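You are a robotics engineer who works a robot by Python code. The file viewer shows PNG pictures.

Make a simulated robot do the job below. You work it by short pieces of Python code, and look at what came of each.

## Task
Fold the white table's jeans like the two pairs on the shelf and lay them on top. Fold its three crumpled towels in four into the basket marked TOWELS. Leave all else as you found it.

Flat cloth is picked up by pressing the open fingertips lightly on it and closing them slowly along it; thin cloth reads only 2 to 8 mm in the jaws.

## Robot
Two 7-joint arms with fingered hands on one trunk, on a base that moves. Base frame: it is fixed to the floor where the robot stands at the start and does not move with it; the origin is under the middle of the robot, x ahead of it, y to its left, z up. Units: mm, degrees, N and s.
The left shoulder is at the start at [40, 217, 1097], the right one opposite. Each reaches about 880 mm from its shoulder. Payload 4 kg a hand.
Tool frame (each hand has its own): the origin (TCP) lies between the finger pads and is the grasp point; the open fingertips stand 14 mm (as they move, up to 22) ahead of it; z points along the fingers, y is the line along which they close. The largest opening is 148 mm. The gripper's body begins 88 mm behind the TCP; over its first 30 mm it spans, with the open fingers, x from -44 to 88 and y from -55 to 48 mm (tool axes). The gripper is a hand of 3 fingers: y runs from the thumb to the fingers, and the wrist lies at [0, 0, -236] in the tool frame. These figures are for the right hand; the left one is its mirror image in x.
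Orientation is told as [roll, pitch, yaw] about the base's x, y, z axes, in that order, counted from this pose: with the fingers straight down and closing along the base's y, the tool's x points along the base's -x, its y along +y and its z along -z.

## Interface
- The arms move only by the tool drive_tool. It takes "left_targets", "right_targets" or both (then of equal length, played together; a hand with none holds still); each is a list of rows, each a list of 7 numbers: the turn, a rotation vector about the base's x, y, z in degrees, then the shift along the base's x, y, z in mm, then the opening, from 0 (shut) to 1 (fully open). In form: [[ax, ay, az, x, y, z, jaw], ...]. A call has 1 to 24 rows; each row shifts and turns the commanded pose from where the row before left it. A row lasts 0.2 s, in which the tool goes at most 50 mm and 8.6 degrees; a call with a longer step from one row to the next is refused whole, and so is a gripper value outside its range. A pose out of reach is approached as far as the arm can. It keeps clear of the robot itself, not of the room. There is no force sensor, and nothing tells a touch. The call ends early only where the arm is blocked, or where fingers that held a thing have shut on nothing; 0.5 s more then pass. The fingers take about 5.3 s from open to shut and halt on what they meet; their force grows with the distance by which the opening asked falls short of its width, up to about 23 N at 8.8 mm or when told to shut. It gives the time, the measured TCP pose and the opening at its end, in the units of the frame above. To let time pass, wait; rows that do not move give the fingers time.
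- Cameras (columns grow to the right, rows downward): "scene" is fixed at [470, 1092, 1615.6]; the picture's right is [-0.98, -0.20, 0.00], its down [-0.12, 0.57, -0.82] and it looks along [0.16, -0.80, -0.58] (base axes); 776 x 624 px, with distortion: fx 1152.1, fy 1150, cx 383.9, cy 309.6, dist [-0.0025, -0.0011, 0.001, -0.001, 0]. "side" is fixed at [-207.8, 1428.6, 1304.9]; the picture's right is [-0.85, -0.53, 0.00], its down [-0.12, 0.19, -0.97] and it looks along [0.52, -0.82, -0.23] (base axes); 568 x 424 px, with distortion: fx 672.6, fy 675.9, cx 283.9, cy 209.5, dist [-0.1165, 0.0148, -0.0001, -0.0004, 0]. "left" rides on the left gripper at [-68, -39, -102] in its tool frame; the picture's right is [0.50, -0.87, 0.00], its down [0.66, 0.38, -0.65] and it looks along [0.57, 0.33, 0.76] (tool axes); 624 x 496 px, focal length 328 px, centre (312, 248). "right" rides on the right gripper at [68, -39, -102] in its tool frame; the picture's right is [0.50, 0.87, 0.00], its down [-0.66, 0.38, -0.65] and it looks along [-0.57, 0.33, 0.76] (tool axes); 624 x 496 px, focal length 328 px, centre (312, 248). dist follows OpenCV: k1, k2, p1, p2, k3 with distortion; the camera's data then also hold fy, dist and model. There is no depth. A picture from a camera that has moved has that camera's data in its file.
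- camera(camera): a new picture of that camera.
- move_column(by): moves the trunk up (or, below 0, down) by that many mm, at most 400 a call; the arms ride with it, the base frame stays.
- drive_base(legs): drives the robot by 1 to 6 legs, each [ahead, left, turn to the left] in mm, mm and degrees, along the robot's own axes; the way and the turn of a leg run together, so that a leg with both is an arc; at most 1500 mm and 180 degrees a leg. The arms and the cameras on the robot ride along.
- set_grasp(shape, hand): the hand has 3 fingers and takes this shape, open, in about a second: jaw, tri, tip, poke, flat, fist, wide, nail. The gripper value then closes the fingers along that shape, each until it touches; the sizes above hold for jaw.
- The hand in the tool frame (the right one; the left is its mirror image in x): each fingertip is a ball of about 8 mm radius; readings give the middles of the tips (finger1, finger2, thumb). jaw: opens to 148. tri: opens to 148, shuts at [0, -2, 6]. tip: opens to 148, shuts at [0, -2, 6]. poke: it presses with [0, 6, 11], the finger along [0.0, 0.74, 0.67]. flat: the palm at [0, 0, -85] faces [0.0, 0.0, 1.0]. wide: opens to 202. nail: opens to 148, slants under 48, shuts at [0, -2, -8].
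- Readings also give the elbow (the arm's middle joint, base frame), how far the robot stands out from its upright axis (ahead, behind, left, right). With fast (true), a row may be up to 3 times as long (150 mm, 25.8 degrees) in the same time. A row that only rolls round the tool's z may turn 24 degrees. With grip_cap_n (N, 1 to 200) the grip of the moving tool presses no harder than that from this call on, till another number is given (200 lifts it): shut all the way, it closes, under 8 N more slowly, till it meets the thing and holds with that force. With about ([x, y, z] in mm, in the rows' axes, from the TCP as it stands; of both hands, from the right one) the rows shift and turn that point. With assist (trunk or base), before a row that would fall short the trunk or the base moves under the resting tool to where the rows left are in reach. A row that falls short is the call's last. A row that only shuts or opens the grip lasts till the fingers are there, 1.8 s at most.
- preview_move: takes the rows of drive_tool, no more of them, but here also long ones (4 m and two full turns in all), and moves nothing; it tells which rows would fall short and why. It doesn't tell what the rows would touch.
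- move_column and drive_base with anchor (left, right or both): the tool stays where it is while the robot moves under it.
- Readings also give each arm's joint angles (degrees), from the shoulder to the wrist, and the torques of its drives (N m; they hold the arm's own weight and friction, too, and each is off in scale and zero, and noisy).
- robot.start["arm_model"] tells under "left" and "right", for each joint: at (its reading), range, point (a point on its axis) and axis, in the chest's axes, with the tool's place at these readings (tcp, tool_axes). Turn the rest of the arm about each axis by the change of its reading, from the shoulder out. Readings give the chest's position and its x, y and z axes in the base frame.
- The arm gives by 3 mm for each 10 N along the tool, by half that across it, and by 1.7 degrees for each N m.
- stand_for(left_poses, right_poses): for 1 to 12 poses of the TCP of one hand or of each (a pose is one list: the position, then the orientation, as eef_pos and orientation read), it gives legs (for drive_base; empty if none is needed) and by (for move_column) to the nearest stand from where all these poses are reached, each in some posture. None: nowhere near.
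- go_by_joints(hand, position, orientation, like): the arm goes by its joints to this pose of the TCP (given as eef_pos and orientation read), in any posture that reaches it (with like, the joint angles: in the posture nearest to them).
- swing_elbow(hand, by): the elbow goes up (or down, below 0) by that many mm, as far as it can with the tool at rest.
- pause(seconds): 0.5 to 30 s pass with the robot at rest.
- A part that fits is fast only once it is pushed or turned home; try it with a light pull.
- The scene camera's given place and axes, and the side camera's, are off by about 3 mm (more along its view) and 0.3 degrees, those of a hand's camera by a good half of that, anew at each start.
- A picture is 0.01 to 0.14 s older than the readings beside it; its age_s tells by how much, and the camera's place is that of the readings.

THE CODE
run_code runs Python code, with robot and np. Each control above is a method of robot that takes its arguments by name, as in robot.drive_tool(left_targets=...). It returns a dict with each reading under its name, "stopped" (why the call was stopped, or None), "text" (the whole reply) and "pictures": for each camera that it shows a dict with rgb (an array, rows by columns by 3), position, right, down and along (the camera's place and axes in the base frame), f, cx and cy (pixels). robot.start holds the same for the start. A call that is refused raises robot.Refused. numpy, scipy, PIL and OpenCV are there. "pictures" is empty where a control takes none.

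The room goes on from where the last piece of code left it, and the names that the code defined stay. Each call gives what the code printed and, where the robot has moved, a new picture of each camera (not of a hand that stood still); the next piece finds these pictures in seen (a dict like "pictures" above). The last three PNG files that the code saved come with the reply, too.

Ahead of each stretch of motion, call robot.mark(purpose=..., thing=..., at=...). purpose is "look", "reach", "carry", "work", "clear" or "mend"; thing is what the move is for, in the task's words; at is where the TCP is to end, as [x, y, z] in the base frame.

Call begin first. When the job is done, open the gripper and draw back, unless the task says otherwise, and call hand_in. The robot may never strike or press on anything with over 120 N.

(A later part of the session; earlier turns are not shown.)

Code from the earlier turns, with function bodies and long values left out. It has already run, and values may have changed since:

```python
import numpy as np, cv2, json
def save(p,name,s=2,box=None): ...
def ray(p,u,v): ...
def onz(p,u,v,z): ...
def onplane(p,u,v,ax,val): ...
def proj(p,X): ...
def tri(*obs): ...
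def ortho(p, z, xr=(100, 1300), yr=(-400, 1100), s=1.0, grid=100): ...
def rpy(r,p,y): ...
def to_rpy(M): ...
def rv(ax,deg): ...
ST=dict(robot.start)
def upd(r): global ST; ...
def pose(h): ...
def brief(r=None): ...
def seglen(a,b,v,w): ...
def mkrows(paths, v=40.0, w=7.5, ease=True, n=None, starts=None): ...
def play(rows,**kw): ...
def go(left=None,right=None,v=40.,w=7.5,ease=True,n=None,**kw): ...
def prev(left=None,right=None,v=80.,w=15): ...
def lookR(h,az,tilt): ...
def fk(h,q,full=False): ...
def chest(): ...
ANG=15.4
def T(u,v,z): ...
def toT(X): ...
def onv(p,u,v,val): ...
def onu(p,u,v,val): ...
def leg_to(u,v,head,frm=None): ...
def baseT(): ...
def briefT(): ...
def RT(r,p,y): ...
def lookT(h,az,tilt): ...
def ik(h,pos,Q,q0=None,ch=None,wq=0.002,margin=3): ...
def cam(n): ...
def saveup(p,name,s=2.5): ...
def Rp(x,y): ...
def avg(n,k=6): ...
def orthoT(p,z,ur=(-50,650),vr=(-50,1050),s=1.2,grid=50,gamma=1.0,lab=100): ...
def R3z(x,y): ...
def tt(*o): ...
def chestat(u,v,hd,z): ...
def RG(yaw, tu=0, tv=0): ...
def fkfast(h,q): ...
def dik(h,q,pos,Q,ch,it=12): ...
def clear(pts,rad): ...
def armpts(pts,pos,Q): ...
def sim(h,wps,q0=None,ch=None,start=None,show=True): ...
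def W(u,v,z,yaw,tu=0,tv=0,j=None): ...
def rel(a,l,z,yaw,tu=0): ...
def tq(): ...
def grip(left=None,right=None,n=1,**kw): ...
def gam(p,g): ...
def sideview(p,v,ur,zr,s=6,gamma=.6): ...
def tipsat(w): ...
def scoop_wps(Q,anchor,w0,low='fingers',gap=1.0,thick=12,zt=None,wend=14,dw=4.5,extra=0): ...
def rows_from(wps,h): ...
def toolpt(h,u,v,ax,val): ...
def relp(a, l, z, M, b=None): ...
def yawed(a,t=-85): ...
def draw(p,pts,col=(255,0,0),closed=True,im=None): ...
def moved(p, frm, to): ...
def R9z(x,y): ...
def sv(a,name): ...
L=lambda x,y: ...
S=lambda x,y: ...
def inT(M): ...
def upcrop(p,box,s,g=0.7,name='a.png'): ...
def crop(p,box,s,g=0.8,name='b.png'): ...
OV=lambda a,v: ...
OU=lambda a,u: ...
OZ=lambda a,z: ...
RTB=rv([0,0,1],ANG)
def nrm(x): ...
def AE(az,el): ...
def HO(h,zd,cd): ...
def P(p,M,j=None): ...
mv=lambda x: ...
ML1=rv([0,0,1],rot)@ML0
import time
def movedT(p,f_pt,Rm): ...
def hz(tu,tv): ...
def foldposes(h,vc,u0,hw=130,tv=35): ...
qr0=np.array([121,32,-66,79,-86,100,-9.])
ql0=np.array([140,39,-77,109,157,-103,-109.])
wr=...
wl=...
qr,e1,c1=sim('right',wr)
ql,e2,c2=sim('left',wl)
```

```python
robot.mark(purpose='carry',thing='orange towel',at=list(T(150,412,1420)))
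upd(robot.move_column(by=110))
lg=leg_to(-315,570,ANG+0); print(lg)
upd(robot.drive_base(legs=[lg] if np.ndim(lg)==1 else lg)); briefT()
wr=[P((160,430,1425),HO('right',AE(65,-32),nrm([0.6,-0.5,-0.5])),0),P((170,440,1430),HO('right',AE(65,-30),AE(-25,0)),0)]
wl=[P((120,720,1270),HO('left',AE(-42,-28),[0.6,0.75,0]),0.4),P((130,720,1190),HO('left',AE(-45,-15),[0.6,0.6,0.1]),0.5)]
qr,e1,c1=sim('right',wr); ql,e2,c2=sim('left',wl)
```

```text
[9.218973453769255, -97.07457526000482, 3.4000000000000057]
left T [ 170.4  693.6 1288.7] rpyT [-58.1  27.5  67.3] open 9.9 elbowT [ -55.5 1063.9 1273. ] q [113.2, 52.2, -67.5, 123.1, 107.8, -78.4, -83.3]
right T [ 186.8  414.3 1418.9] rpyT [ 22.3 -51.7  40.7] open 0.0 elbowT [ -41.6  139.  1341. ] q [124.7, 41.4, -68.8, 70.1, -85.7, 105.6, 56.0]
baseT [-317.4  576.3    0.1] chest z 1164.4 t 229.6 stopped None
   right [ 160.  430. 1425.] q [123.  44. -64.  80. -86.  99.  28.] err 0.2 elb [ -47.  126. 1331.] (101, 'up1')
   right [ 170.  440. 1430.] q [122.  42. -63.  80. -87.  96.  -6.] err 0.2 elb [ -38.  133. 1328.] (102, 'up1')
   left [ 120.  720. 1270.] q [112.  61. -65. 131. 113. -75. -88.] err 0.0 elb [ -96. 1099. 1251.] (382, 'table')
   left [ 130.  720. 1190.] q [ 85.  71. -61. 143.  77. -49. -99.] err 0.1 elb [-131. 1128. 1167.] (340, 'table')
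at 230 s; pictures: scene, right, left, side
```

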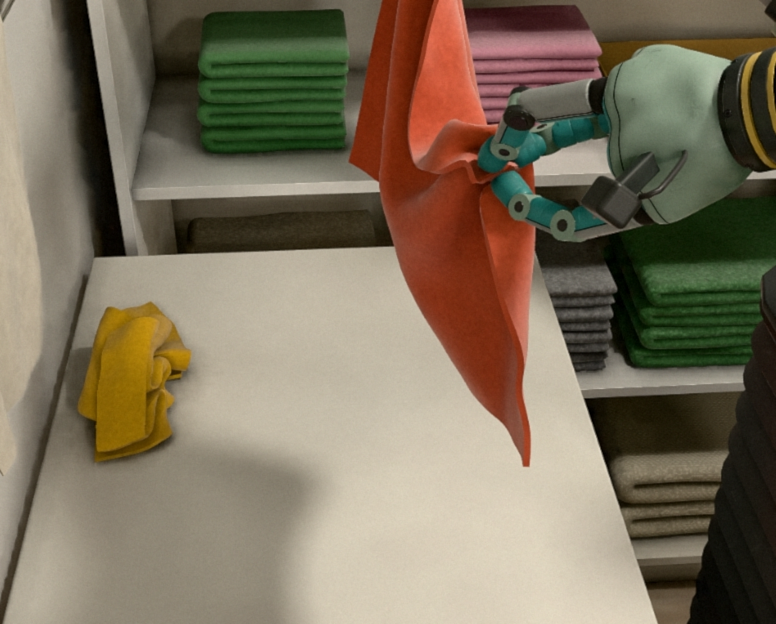

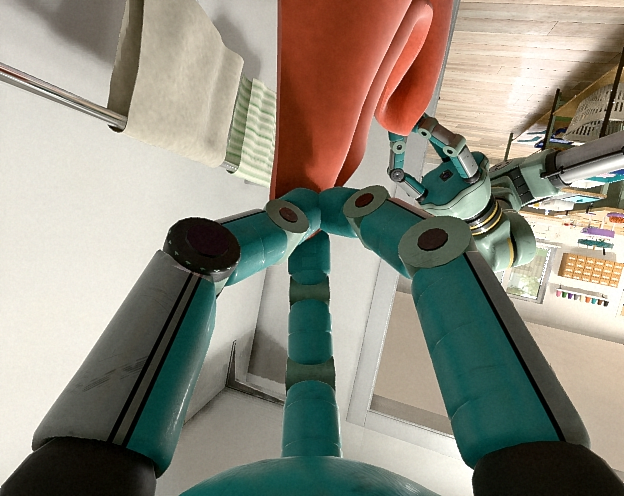

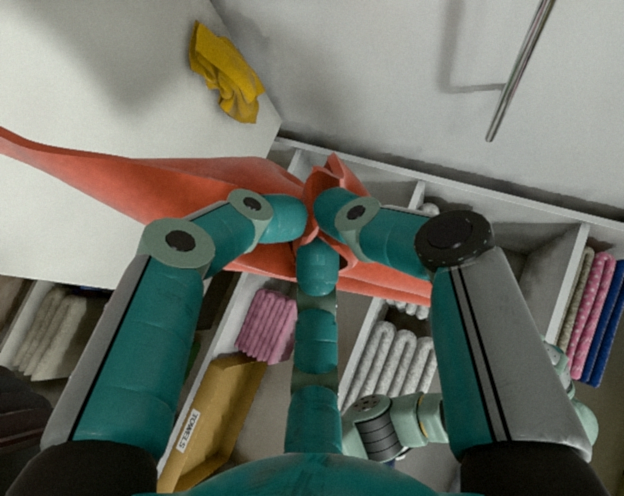

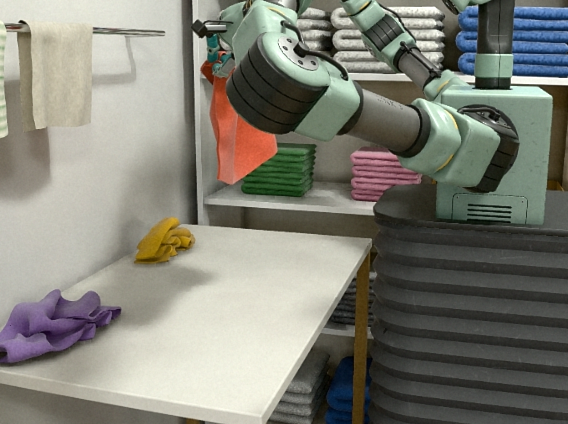

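```python
wr=[P((185,425,1422),HO('right',AE(66,-33),nrm([0.6,-0.5,-0.5])),0),P((180,440,1425),HO('right',AE(65,-30),AE(-25,0)),0)]
wl=[P((180,665,1230),HO('left',AE(-42,-28),[0.6,0.75,0]),0.3),P((195,660,1160),HO('left',AE(-48,-15),[0.7,0.6,0.0]),0.5)]
qr,e1,c1=sim('right',wr); ql,e2,c2=sim('left',wl)
if max(e1,e2)<3 and min(c1[0],c2[0])>15:
    robot.mark(purpose='reach',thing='second corner of the orange towel',at=list(T(195,660,1160)))
    r=go(left=wl,right=wr,v=10,w=5); briefT()
```

```text
right [ 185.  425. 1422.] q [123.  41. -66.  74. -87. 101.  21.] err 0.2 elb [ -38.  138. 1334.] (113, 'up1')
   right [ 180.  440. 1425.] q [121.  42. -63.  79. -87.  96.  -7.] err 0.2 elb [ -35.  135. 1326.] (110, 'up1')
   left [ 180.  665. 1230.] q [104.  51. -69. 127.  97. -72. -84.] err 0.0 elb [ -34. 1057. 1236.] (361, 'table')
   left [ 195.  660. 1160.] q [ 79.  56. -63. 132.  68. -49. -96.] err 0.0 elb [ -51. 1078. 1136.] (284, 'table')
left T [ 194.9  658.5 1159.6] rpyT [-72.9  28.6  50.6] open 73.9 elbowT [ -50.5 1078.1 1136. ] q [79.4, 55.5, -63.1, 133.1, 67.4, -50.5, -93.9]
right T [ 180.1  438.7 1425. ] rpyT [-56.7 -25.9 139.1] open 0.0 elbowT [ -37.4  131.7 1325. ] q [121.0, 42.5, -62.5, 79.5, -86.5, 95.7, -6.6]
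baseT [-317.3  576.4    0.1] chest z 1164.4 t 234.4 stopped None
at 235 s; pictures: scene, right, left, side
```

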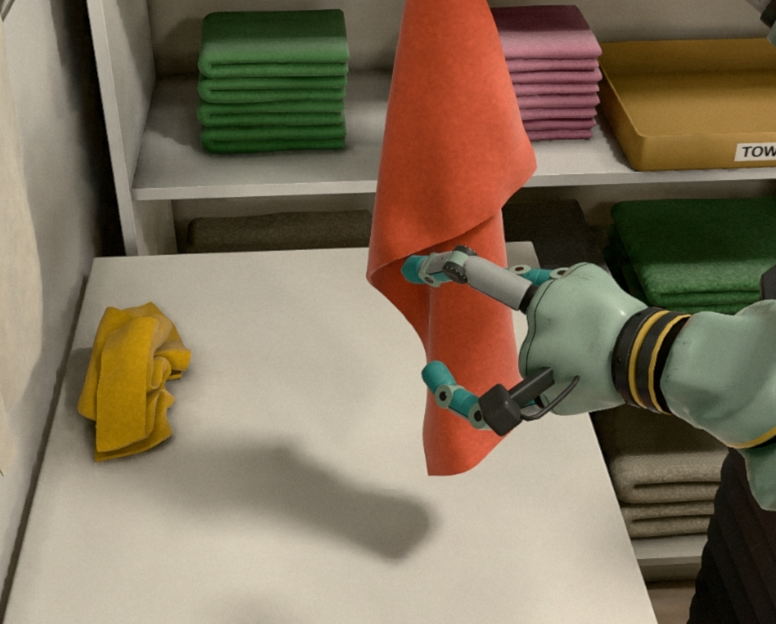

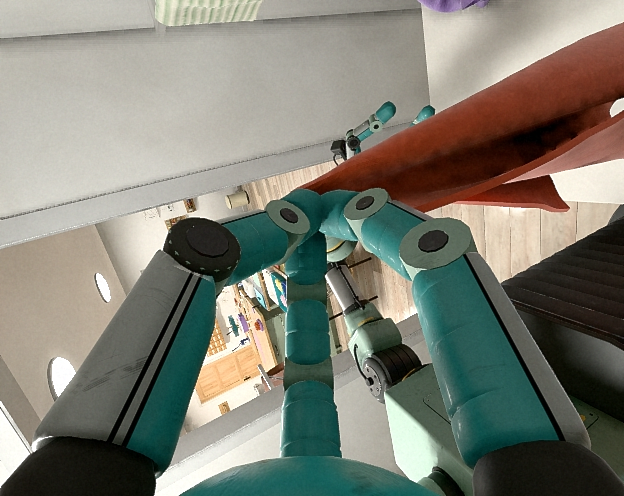

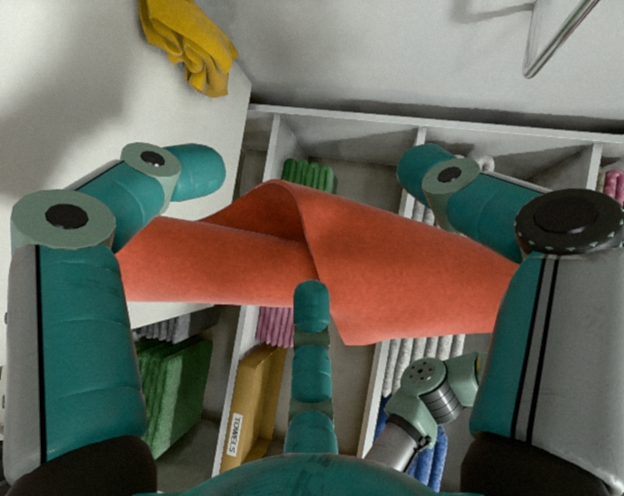

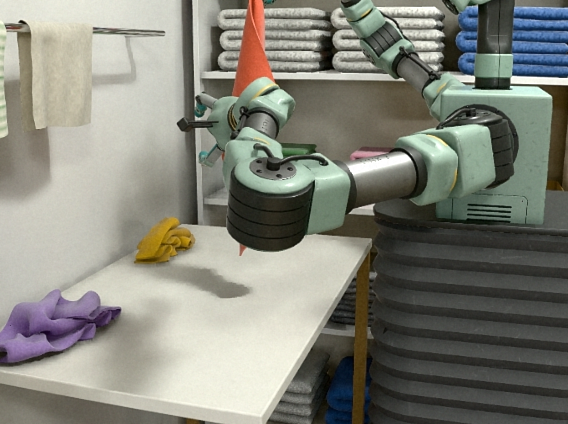

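```python
def settle(n='scene',mx=14):
    prev_=None
    for i in range(mx):
        a=cam(n)['rgb'].astype(float)
        import cv2
        a=cv2.GaussianBlur(a,(0,0),1.5)
        if prev_ is not None:
            d=(np.abs(a-prev_).max(2)>25).sum()
            if d<15: print('still after',i); return
        prev_=a; time.sleep(0.7)
    print('not still',d)
settle()
ps=avg('scene',3); pl=avg('left',3); pr=avg('right',3); pd=avg('side',3)
C=crop(ps,(320,0,600,500),2.4,0.85,'c.png')
A=crop(pl,(80,120,560,400),2.5,0.8,'a.png')
B=crop(pr,(290,0,624,260),3.5,0.6,'b.png')
```

```text
still after 11
at 250 s; pictures: c.png, a.png, b.png
```

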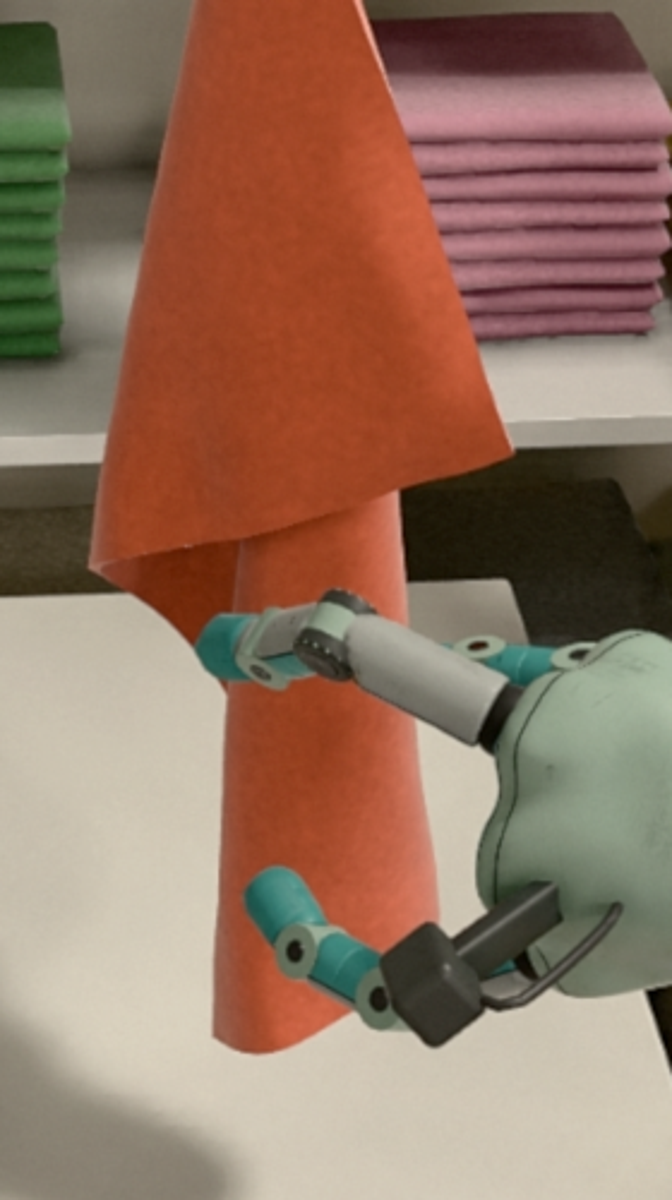

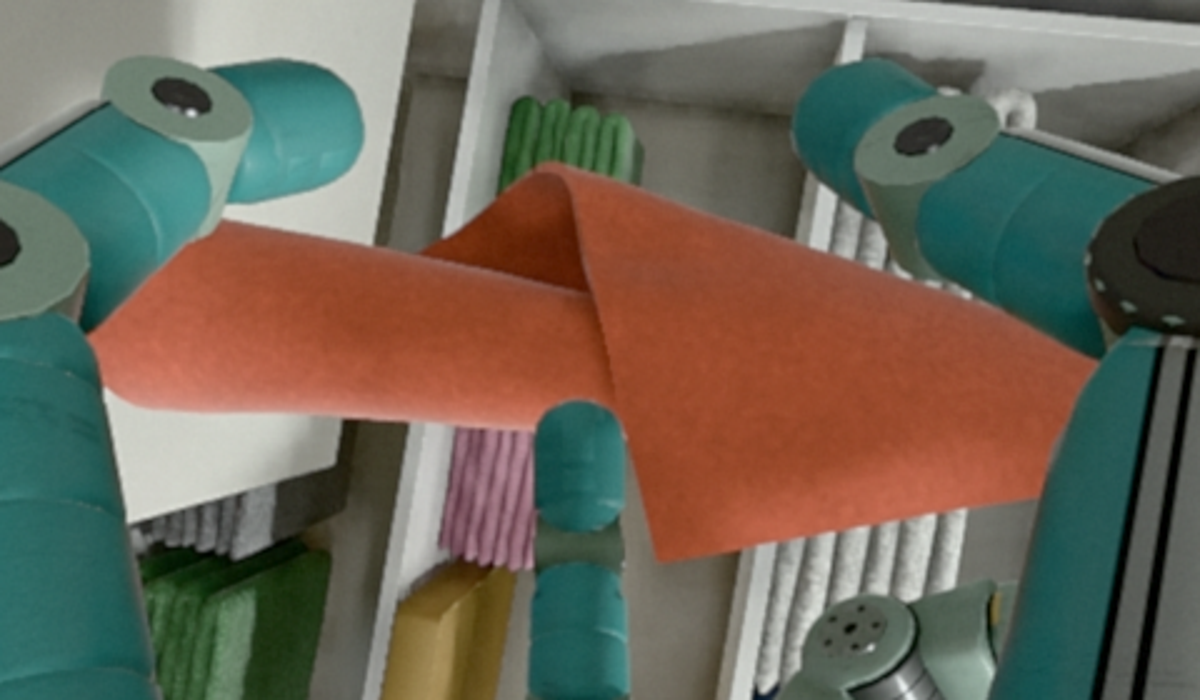

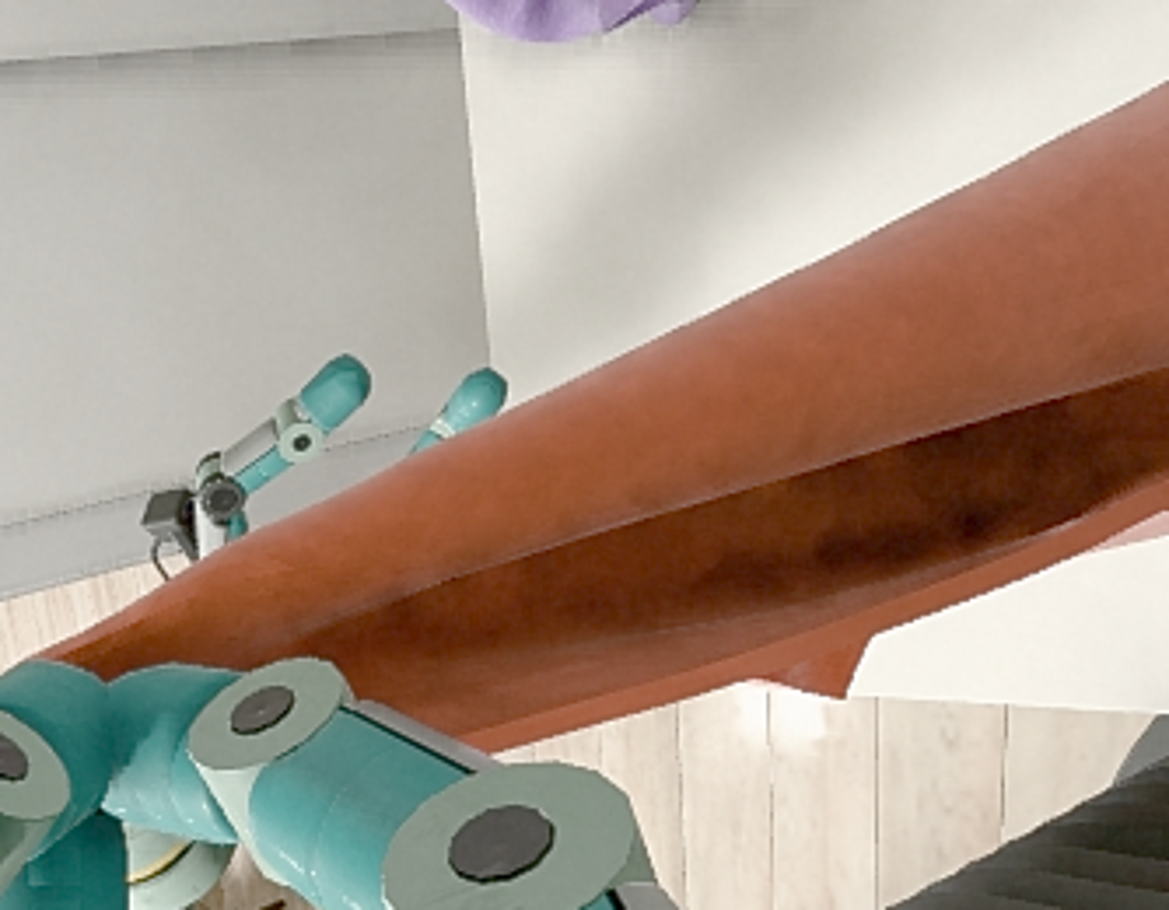

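```python
X,res=tt(C(514,452),A(661,561),B(845,697)); print(X,res, np.linalg.norm(X-toT(np.array(ST['right_eef_pos']))))
print(tt(C(514,452),A(661,561)))
print(tt(C(90,568),A(552,166)))
# hem points by epipolar matching
def match(cA,polyB,n=200):
    best=None
    pts=np.array(polyB,float)
    for i in range(len(pts)-1):
        for s in np.linspace(0,1,30):
            b=pts[i]*(1-s)+pts[i+1]*s
            Xx,rs=tt(cA,Bf(*b))
            if best is None or rs[0]<best[1][0]: best=(Xx,rs)
    return best
Bf=A
for c in [(460,470),(400,491),(240,539)]:
    print(c,match(C(*c),[(661,561),(625,440),(608,350),(592,292),(575,200)]))
for c in [(470,325),(400,135)]:
    print(c,match(C(*c),[(661,561),(760,544),(960,510),(1038,498)]))
```

```text
[ 115.2  509.5 1170.2] [1.2, 0.6, 1.3] 272.27509985307137
(array([ 114.8,  510.6, 1170.8]), [0.6, 0.6])
(array([ 251.8,  451.2, 1094.6]), [0.4, 0.4])
(460, 470) (array([ 131. ,  506.5, 1162.2]), [0.1, 0.1])
(400, 491) (array([ 149.7,  500.9, 1151.6]), [0.2, 0.2])
(240, 539) (array([ 201.7,  488.8, 1127.6]), [0.1, 0.1])
(470, 325) (array([ 130.1,  501. , 1212.5]), [0.1, 0.1])
(400, 135) (array([ 155.6,  498.1, 1276.8]), [0.0, 0.0])
at 250 s; pictures: none, as the robot has not moved
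```

```python
Rp0=toT(np.array(ST['right_eef_pos'])); MR0=HO('right',AE(65,-30),AE(-25,0))
rot=-20; Rz=rv([0,0,1],rot); Rp1=np.array([245,445,1425.]); MR1=Rz@MR0
mv=lambda x:Rp1+Rz@(np.array(x,float)-Rp0)
K=np.array([114.8,510.4,1170.5]); el_=nrm([16,-4,-8.5]); es_=nrm([15,-9,42])
tipc=mv(K+17*el_+17*es_); print(mv(K),tipc)
zd=AE(-45,-5); ML=HO('left',zd,AE(45,0)); G=tipc-6*zd+3*AE(50,0)
qr,e1,c1=sim('right',[P(Rp1,MR1)])
ql,e2,c2=sim('left',[P(G-75*zd,ML),P(G,ML)])
print(ST['left joints allow a turn about the tool\'s z of'] if 'left joints allow a turn about the tool\'s z of' in ST else '')
```

```text
[ 208.2  534.7 1170.5] [ 224.8  521.1 1178.4]
   right [ 245.  445. 1425.] q [ 124.   38.  -69.   79. -101.   88.   13.] err 0.0 elb [ -28.  154. 1343.] (111, 'up1')
   left [ 170.  580. 1185.] q [ 74.  40. -60. 140.  47. -69. -70.] err 0.1 elb [  13. 1005. 1100.] (232, 'table')
   left [ 223.  528. 1179.] q [ 74.  30. -63. 127.  42. -65. -75.] err 0.0 elb [  44.  951. 1090.] (221, 'table')
[170.0, -270.0]
at 250 s; pictures: none, as the robot has not moved
```

```python
robot.mark(purpose='reach',thing='second corner of the orange towel',at=list(T(*G)))
r=go(left=[P(G-75*zd,ML,0.4)],right=[P(Rp1,MR1,0)],v=11,w=3); briefT()
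settle()
ps=avg('scene',3); pl=avg('left',3)
C=crop(ps,(250,80,560,400),3,0.85,'c.png')
A=crop(pl,(140,40,500,340),3,0.8,'a.png')
print(proj(ps,T(*mv(K))),proj(pl,T(*mv(K))))
```

```text
left T [ 170.8  580.8 1184.7] rpyT [-84.1  29.7  47.9] open 57.6 elbowT [  14.5 1005.3 1101. ] q [74.6, 39.6, -59.9, 141.0, 47.5, -70.4, -69.6]
right T [ 245.4  444.9 1425. ] rpyT [-55.8 -25.5 118.6] open 0.0 elbowT [ -31.   154.8 1346. ] q [124.3, 38.3, -69.1, 79.6, -101.1, 89.2, 12.9]
baseT [-317.3  576.4    0.1] chest z 1164.4 t 252.1 stopped None
still after 6
[[417.6 207.4]] [[296.2 171.4]]
at 258 s; pictures: scene, right, left, side, c.png, a.png
```

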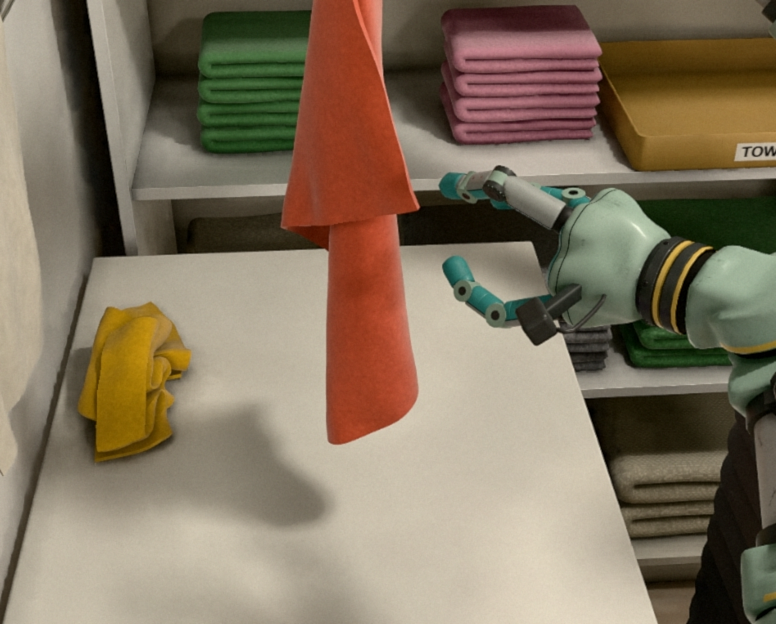

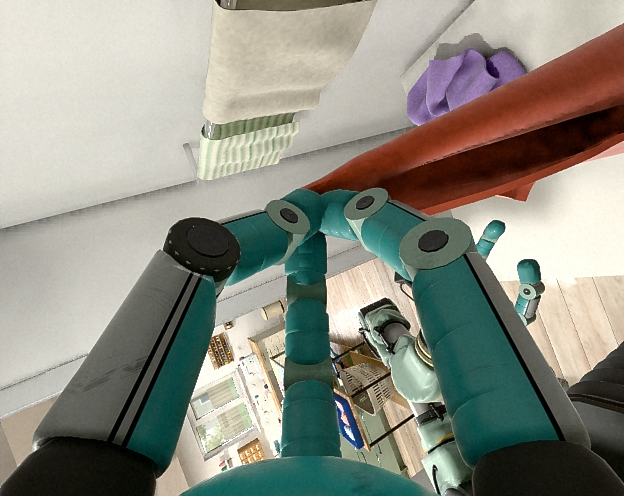

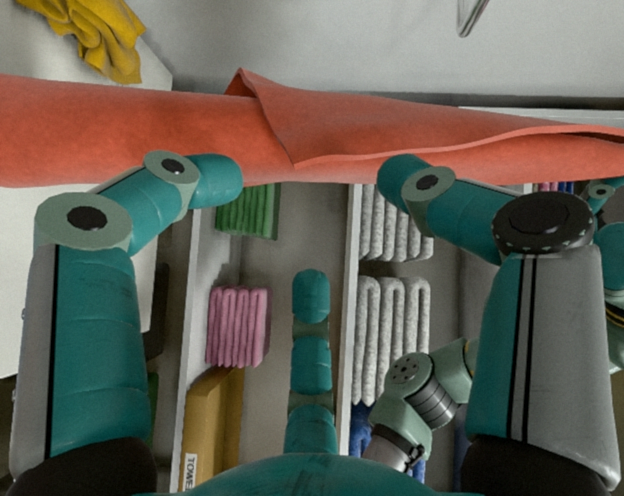

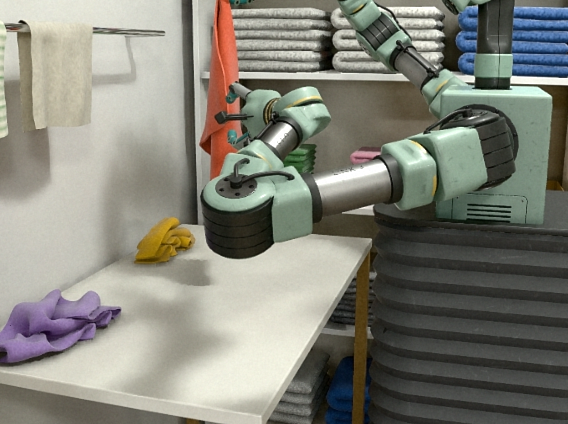

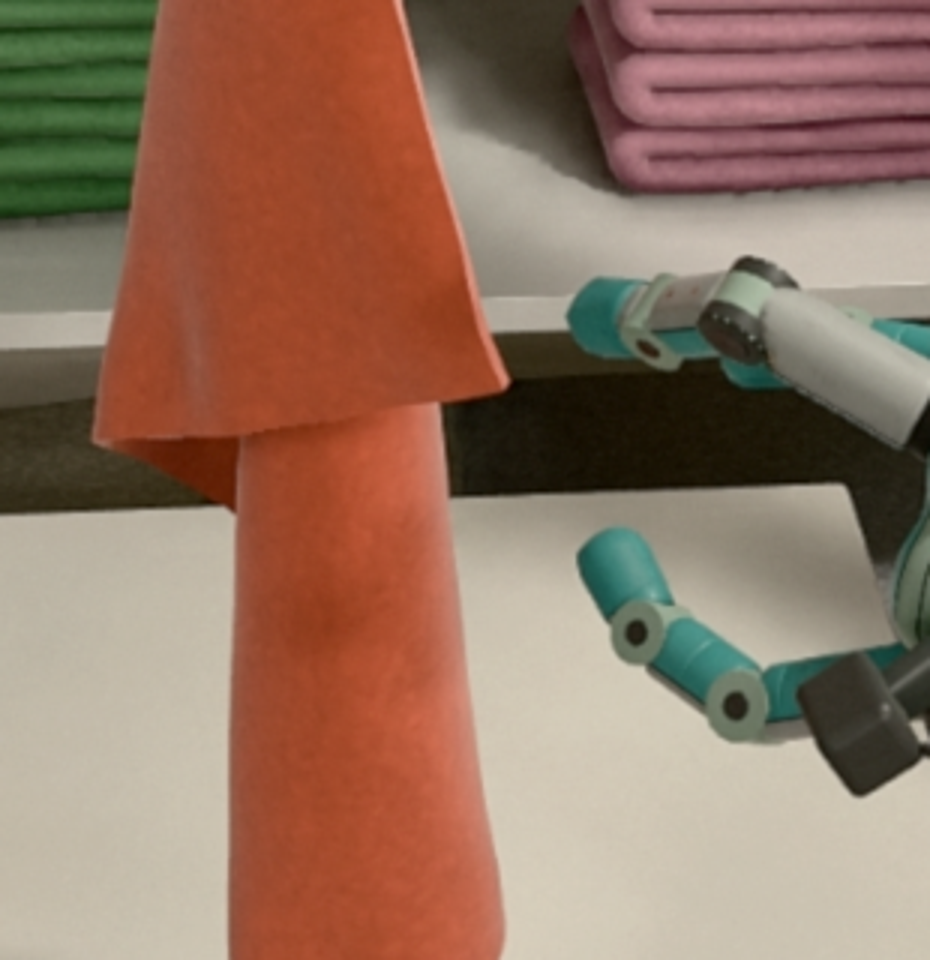

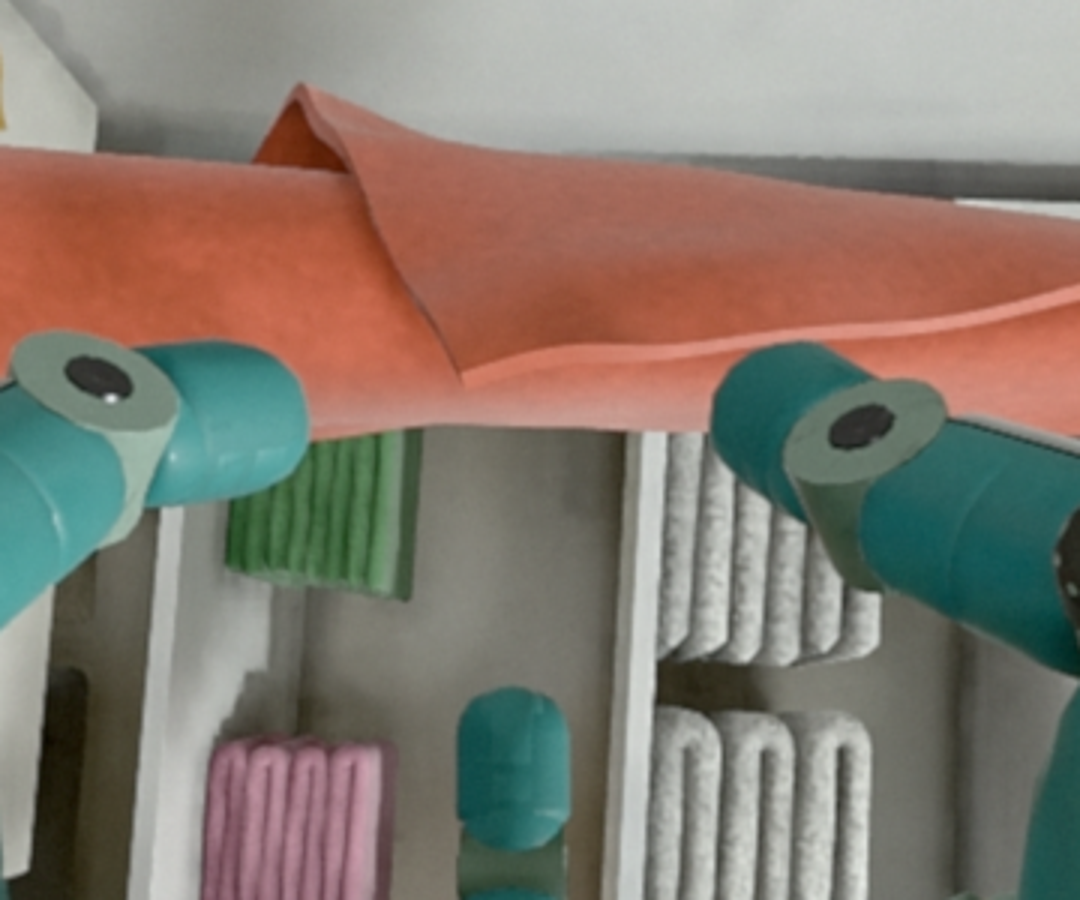

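```python
X,res=tt(C(505,386),A(465,378)); print(X,res,mv(K))
tipc=X+Rz@(17.5*el_+17.5*es_); G=tipc-6*zd+3*AE(50,0); print(G)
if np.linalg.norm(X-mv(K))<15:
    robot.mark(purpose='reach',thing='second corner of the orange towel',at=list(T(*G)))
    r=go(left=[P(G-35*zd,ML,0.34),P(G,ML,0.3)],v=16,w=5)
    pl2=cam('left'); A2=crop(pl2,(140,60,500,340),3,0.8,'a.png')
    grip(left=0.0,n=2); briefT(); print(ST['left_fingertips'])
```

```text
[ 209.1  538.5 1170.9] [1.3, 1.3] [ 208.2  534.7 1170.5]
[ 223.9  531.1 1179.6]
left T [ 223.6  530.2 1180. ] rpyT [-84.1  29.7  47.8] open 0.0 elbowT [  43.8  953.6 1093. ] q [75.0, 30.3, -62.8, 128.0, 43.1, -65.7, -74.7]
right T [ 245.   444.9 1424.8] rpyT [-55.8 -25.4 118.7] open 0.0 elbowT [ -31.   154.8 1346. ] q [124.3, 38.3, -69.1, 79.7, -101.0, 89.2, 12.9]
baseT [-317.3  576.4    0.1] chest z 1164.4 t 262.2 stopped None
[[-6.4, 1.5, 5.8], [10.9, 6.6, 7.6], [-0.5, -5.8, 5.8]]
at 262 s; pictures: scene, left, side, a.png
```

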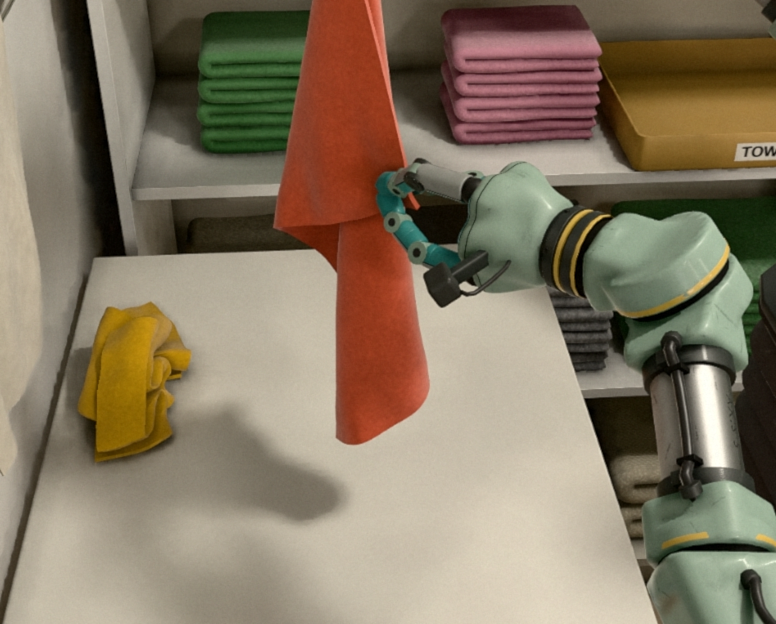

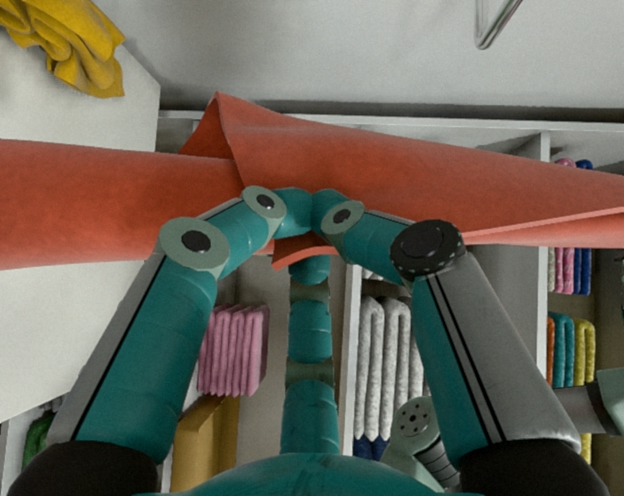

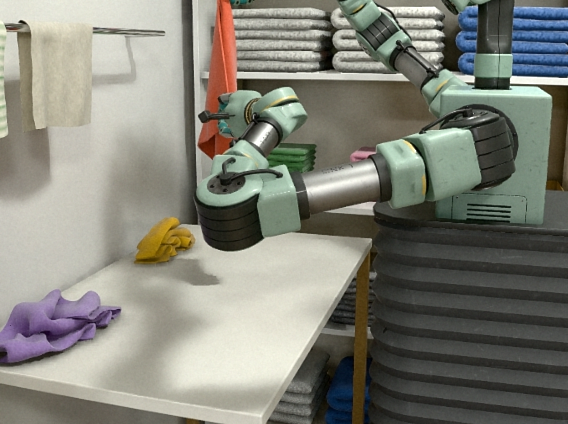

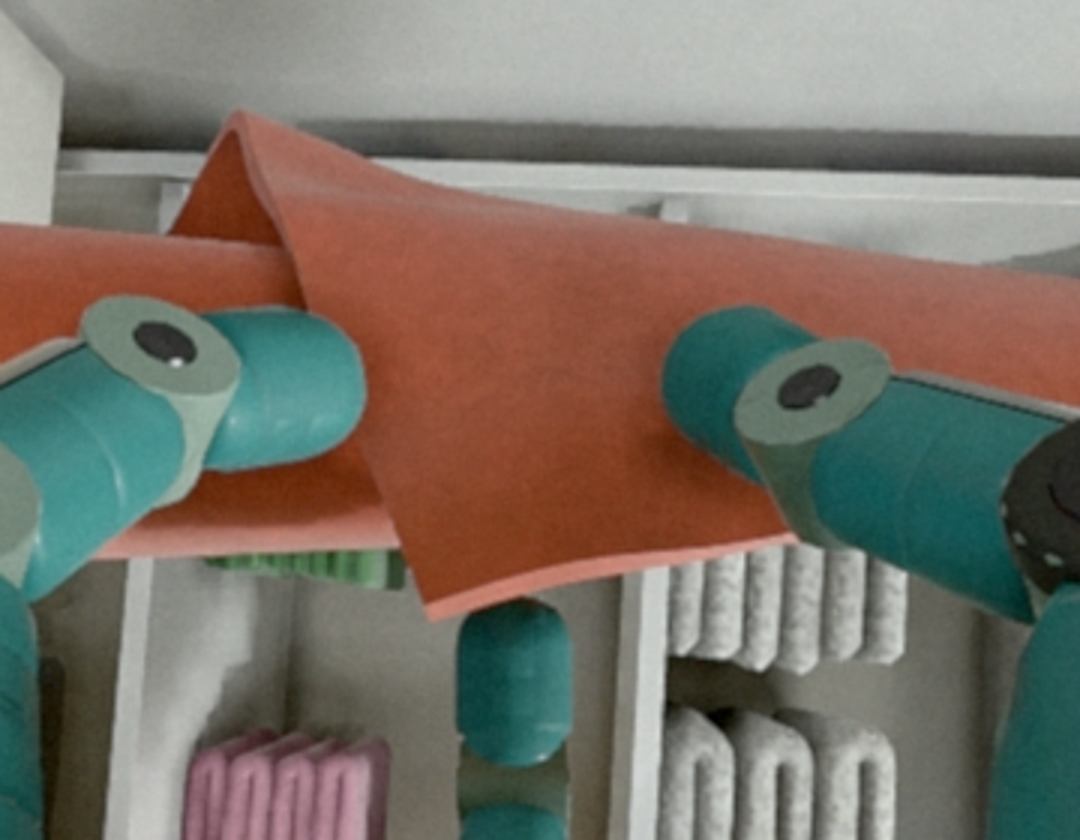

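```python
wr=[P((215,415,1420),HO('right',AE(52,-33),AE(-30,0)),0),P((175,370,1405),HO('right',AE(58,-36),AE(-15,0)),0),P((140,338,1395),HO('right',AE(60,-38),[1,0,0]),0)]
wl=[P((200,575,1235),HO('left',AE(-45,-22),AE(35,0)),0),P((170,598,1320),HO('left',AE(-42,-38),AE(15,0)),0),P((140,588,1395),HO('left',AE(-35,-45),[1,0,0]),0)]
print([round(np.linalg.norm(a[0]+6*a[1][:,2]-b[0]-6*b[1][:,2])) for a,b in zip(wr,wl)])
qr,e1,c1=sim('right',wr); ql,e2,c2=sim('left',wl)
if max(e1,e2)<3 and min(c1[0],c2[0])>15:
    robot.mark(purpose='work',thing='orange towel',at=list(T(140,588,1395)))
    r=go(left=wl,right=wr,v=20,w=6); briefT()
```

```text
[239, 237, 243]
   right [ 215.  415. 1420.] q [125.  42. -69.  78. -95.  95.  -4.] err 0.0 elb [ -42.  134. 1338.] (109, 'up1')
   right [ 175.  370. 1405.] q [126.  48. -69.  79. -90. 103. -21.] err 0.0 elb [ -67.  103. 1326.] (78, 'up1')
   right [ 140.  338. 1395.] q [127.  54. -70.  82. -89. 109. -34.] err 0.0 elb [ -91.   80. 1317.] (55, 'up1')
   left [ 200.  575. 1235.] q [ 98.  37. -67. 124.  82. -72. -82.] err 0.0 elb [  26.  989. 1223.] (271, 'table')
   left [ 170.  598. 1320.] q [ 121.   33.  -71.  107.  119.  -88. -104.] err 0.0 elb [  -6.  968. 1338.] (364, 'table')
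   left [ 140.  588. 1395.] q [ 134.   24.  -72.   91.  136. -105. -119.] err 0.0 elb [ -33.  915. 1410.] (394, 'table')
left T [ 139.5  587.4 1394.8] rpyT [-44.  -10.4  44.3] open 0.0 elbowT [ -35.   916.2 1411. ] q [133.9, 24.3, -71.6, 91.6, 136.9, -105.9, -117.6]
right T [ 139.7  336.9 1395. ] rpyT [-51.8  -8.3 143.6] open 0.0 elbowT [ -93.2   79.6 1317. ] q [127.2, 54.0, -69.0, 82.9, -89.2, 109.5, -34.1]
baseT [-317.3  576.4    0.1] chest z 1164.4 t 267.0 stopped None
at 267 s; pictures: scene, right, left, side
```

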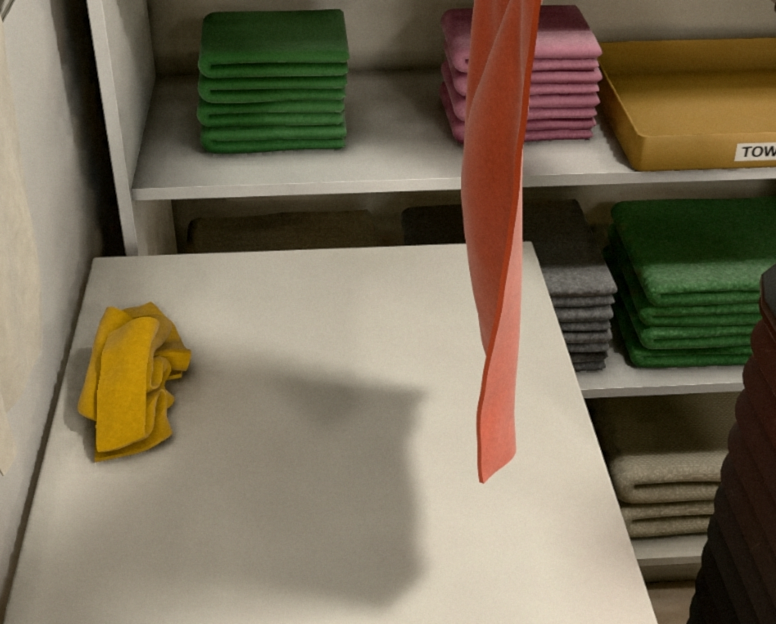

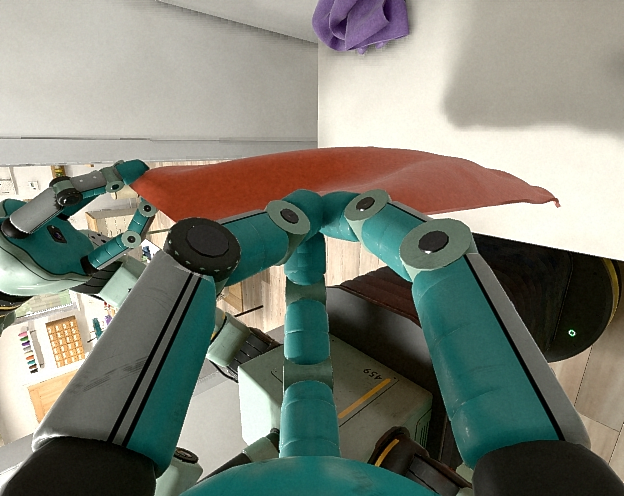

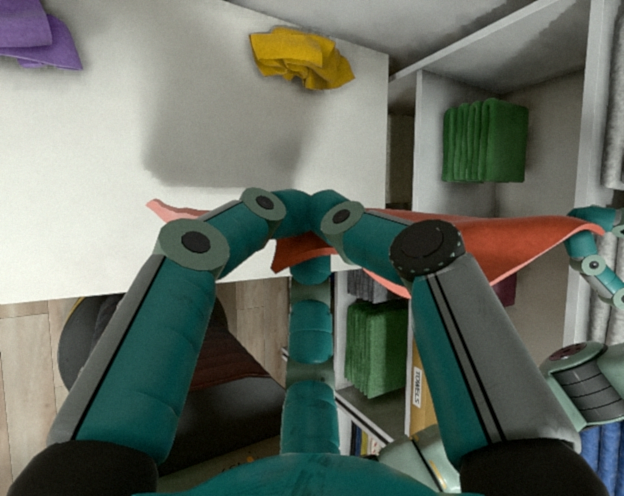

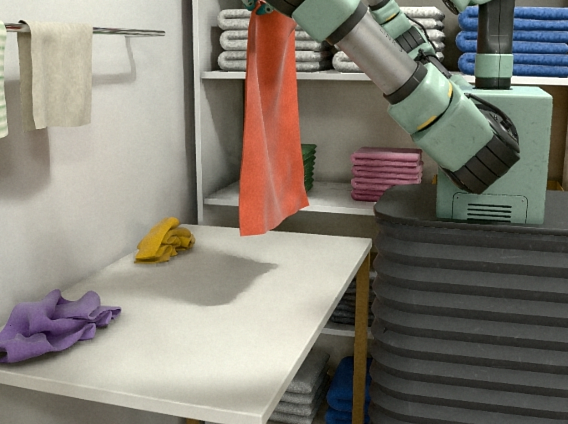

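```python
settle()
ps=avg('scene',3); pl=avg('left',3); pr=avg('right',3); pd=avg('side',4)
C=crop(ps,(420,200,580,500),4,0.85,'c.png')
B=crop(pd,(210,0,340,250),5,0.9,'b.png')
A=crop(pr,(100,110,600,260),2.6,0.7,'a.png')
```

```text
still after 1
at 270 s; pictures: c.png, b.png, a.png
```

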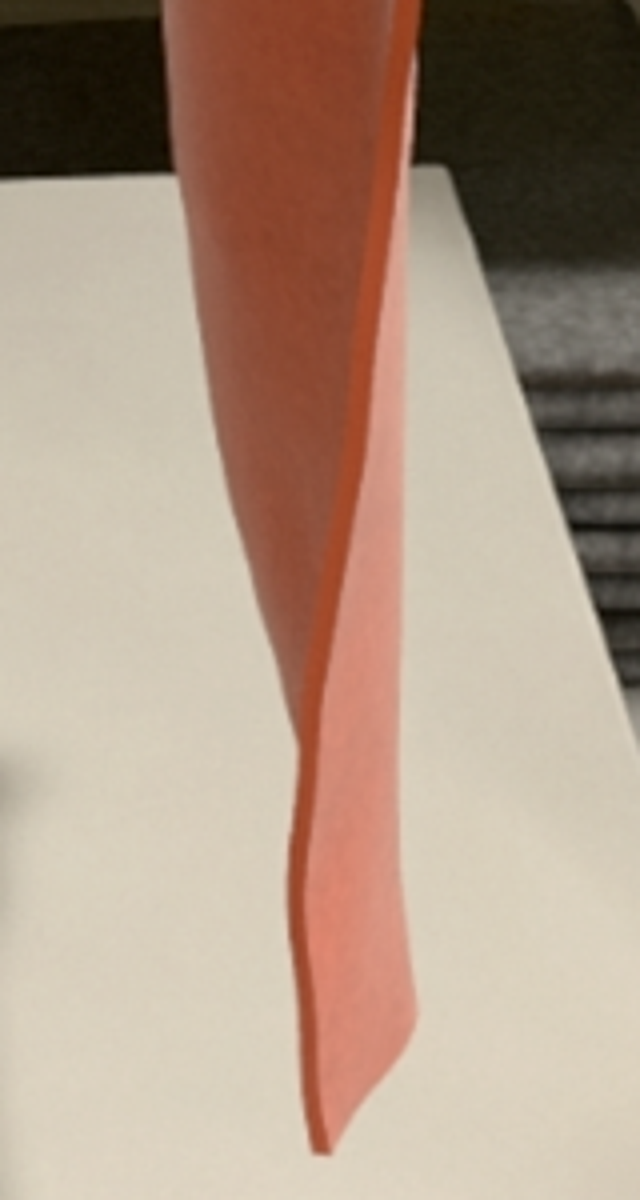

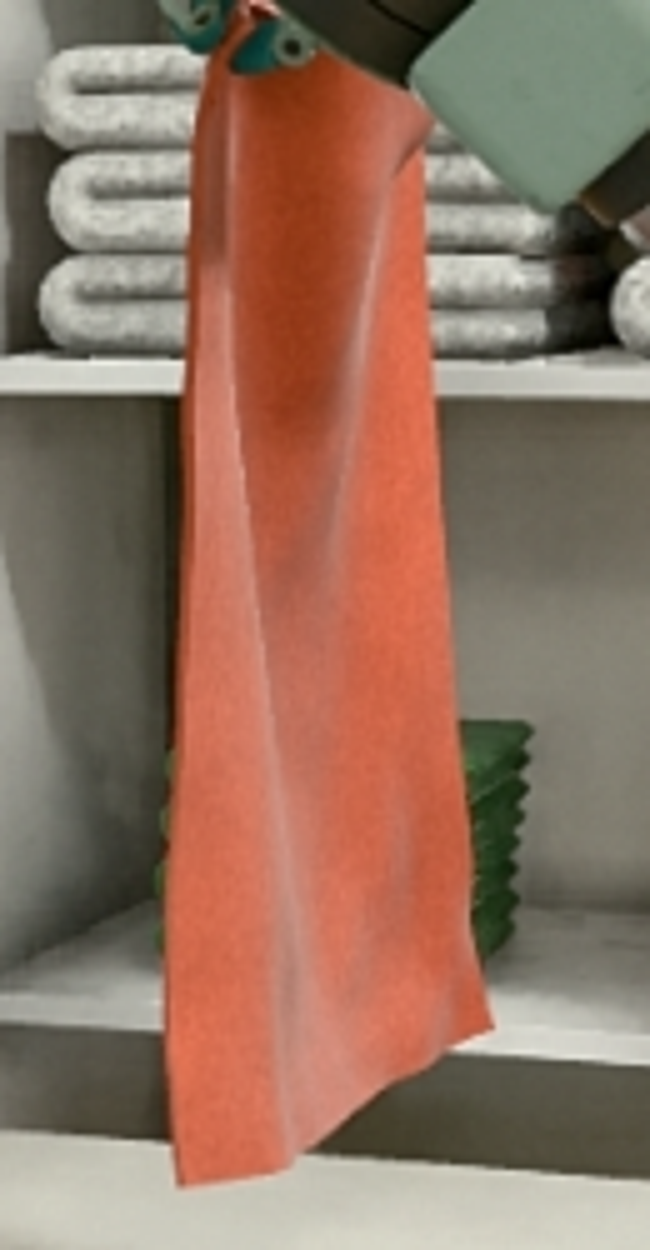

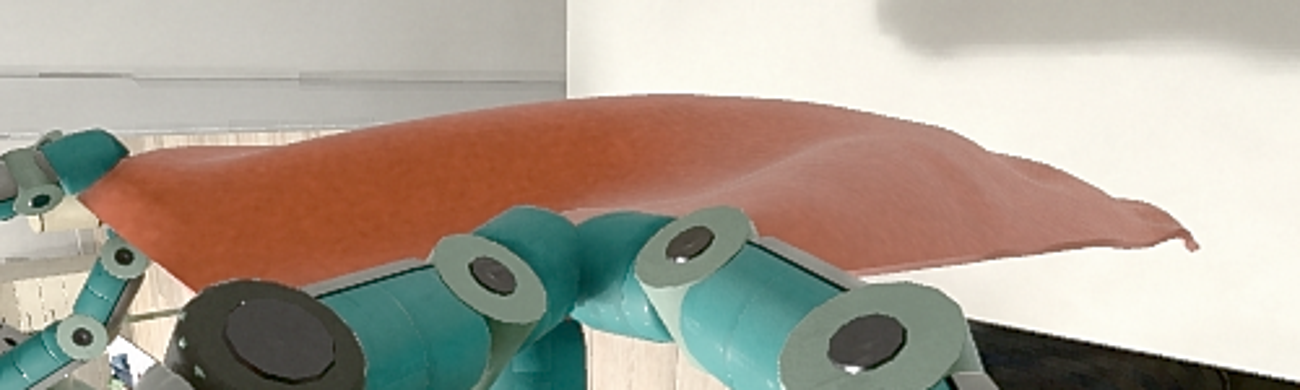

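```python
XL,r1=tt(C(321,1155),B(180,1187),(pl,147,205)); print(XL,r1)
XR,r2=tt(B(493,1027),A(1197,249)); print(XR,r2, np.linalg.norm(XL-XR))
print(tt(C(417,1020),B(290,1165)))
```

```text
[152.3 620.6 955.7] [7.2, 1.4, 8.4]
[ 97.5 343.9 962.1] [0.8, 0.8] 282.2329002791843
(array([118.7, 584.5, 957.1]), [1.1, 1.1])
at 270 s; pictures: none, as the robot has not moved
```

```python
vR,vL=332,593
def two(u,z,azr,elr,azl,ell,j=0,vr=None,vl=None,du=0):
    return P((u+du,vR if vr is None else vr,z),HO('right',AE(azr,elr),[1,0,0]),j),P((u-du,vL if vl is None else vl,z),HO('left',AE(azl,ell),[1,0,0]),j)
pts=[two(90,1275,68,-42,-35,-52),two(100,1242,70,-43,-35,-55),two(190,1213,70,-44,-35,-58),two(270,1160,68,-44,-35,-58),two(360,1060,62,-44,-35,-58),two(375,1015,60,-44,-35,-58)]
wr=[p[0] for p in pts]; wl=[p[1] for p in pts]
qr,e1,c1=sim('right',wr); ql,e2,c2=sim('left',wl)
pts2=[two(280,985,58,-45,-33,-55),two(190,905,55,-45,-30,-52),two(140,835,55,-45,-30,-50)]
sim('right',[p[0] for p in pts2],q0=qr); sim('left',[p[1] for p in pts2],q0=ql)
```

```text
right [  90.  332. 1275.] q [114.  67. -67. 105. -81. 101. -30.] err 0.0 elb [-128.   31. 1244.] (6, 'up1')
   right [ 100.  332. 1242.] q [110.  68. -68. 107. -81.  98. -32.] err 0.0 elb [-127.   28. 1231.] (3, 'up1')
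   right [ 190.  332. 1213.] q [106.  59. -73.  92. -85.  97. -43.] err 0.0 elb [ -76.   57. 1231.] (9, 'up1')
   right [ 270.  332. 1160.] q [100.  52. -76.  78. -87.  92. -51.] err 0.0 elb [ -34.   86. 1214.] (38, 'up1')
   right [ 360.  332. 1060.] q [ 90.  43. -77.  61. -87.  82. -61.] err 0.0 elb [  11.  130. 1171.] (69, 'up1')
   right [ 375.  332. 1015.] q [ 85.  41. -76.  58. -87.  77. -63.] err 0.0 elb [  17.  137. 1147.] (121, 'up1')
   left [  90.  593. 1275.] q [ 128.   29.  -75.  115.  134. -100. -108.] err 0.0 elb [ -22.  943. 1378.] (395, 'table')
   left [ 100.  593. 1242.] q [ 125.   29.  -76.  116.  132. -100. -109.] err 0.0 elb [  -7.  940. 1362.] (395, 'table')
   left [ 190.  593. 1213.] q [ 115.   26.  -77.  102.  127. -102. -123.] err 0.0 elb [  29.  921. 1317.] (386, 'table')
   left [ 270.  593. 1160.] q [ 105.   22.  -76.   90.  117. -100. -135.] err 0.0 elb [  58.  902. 1262.] (337, 'wall')
   left [ 360.  593. 1060.] q [  91.   17.  -74.   72.  102.  -91. -154.] err 0.0 elb [  80.  867. 1184.] (247, 'wall')
   left [ 375.  593. 1015.] q [  87.   16.  -74.   69.   97.  -86. -158.] err 0.0 elb [  82.  860. 1155.] (232, 'wall')
   right [280. 332. 985.] q [ 79.  57. -76.  91. -92.  64. -42.] err 0.0 elb [ -57.   65. 1129.] (79, 'up1')
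   right [190. 332. 905.] q [  67.   69.  -78.  112. -101.   47.  -27.] err 0.0 elb [-126.   27. 1106.] (73, 'up1')
   right [140. 332. 835.] q [  56.   72.  -82.  117. -109.   34.  -20.] err 0.0 elb [-154.   19. 1088.] (76, 'table')
   left [280. 593. 985.] q [  84.   26.  -78.  101.   88.  -87. -134.] err 0.0 elb [  63.  922. 1134.] (239, 'table')
   left [190. 593. 905.] q [  74.   29.  -85.  122.   70.  -92. -112.] err 0.0 elb [  42.  944. 1075.] (156, 'table')
   left [140. 593. 835.] q [  62.   30.  -90.  128.   53.  -94. -106.] err 0.0 elb [  14.  948. 1011.] (83, 'table')
at 270 s; pictures: none, as the robot has not moved
```

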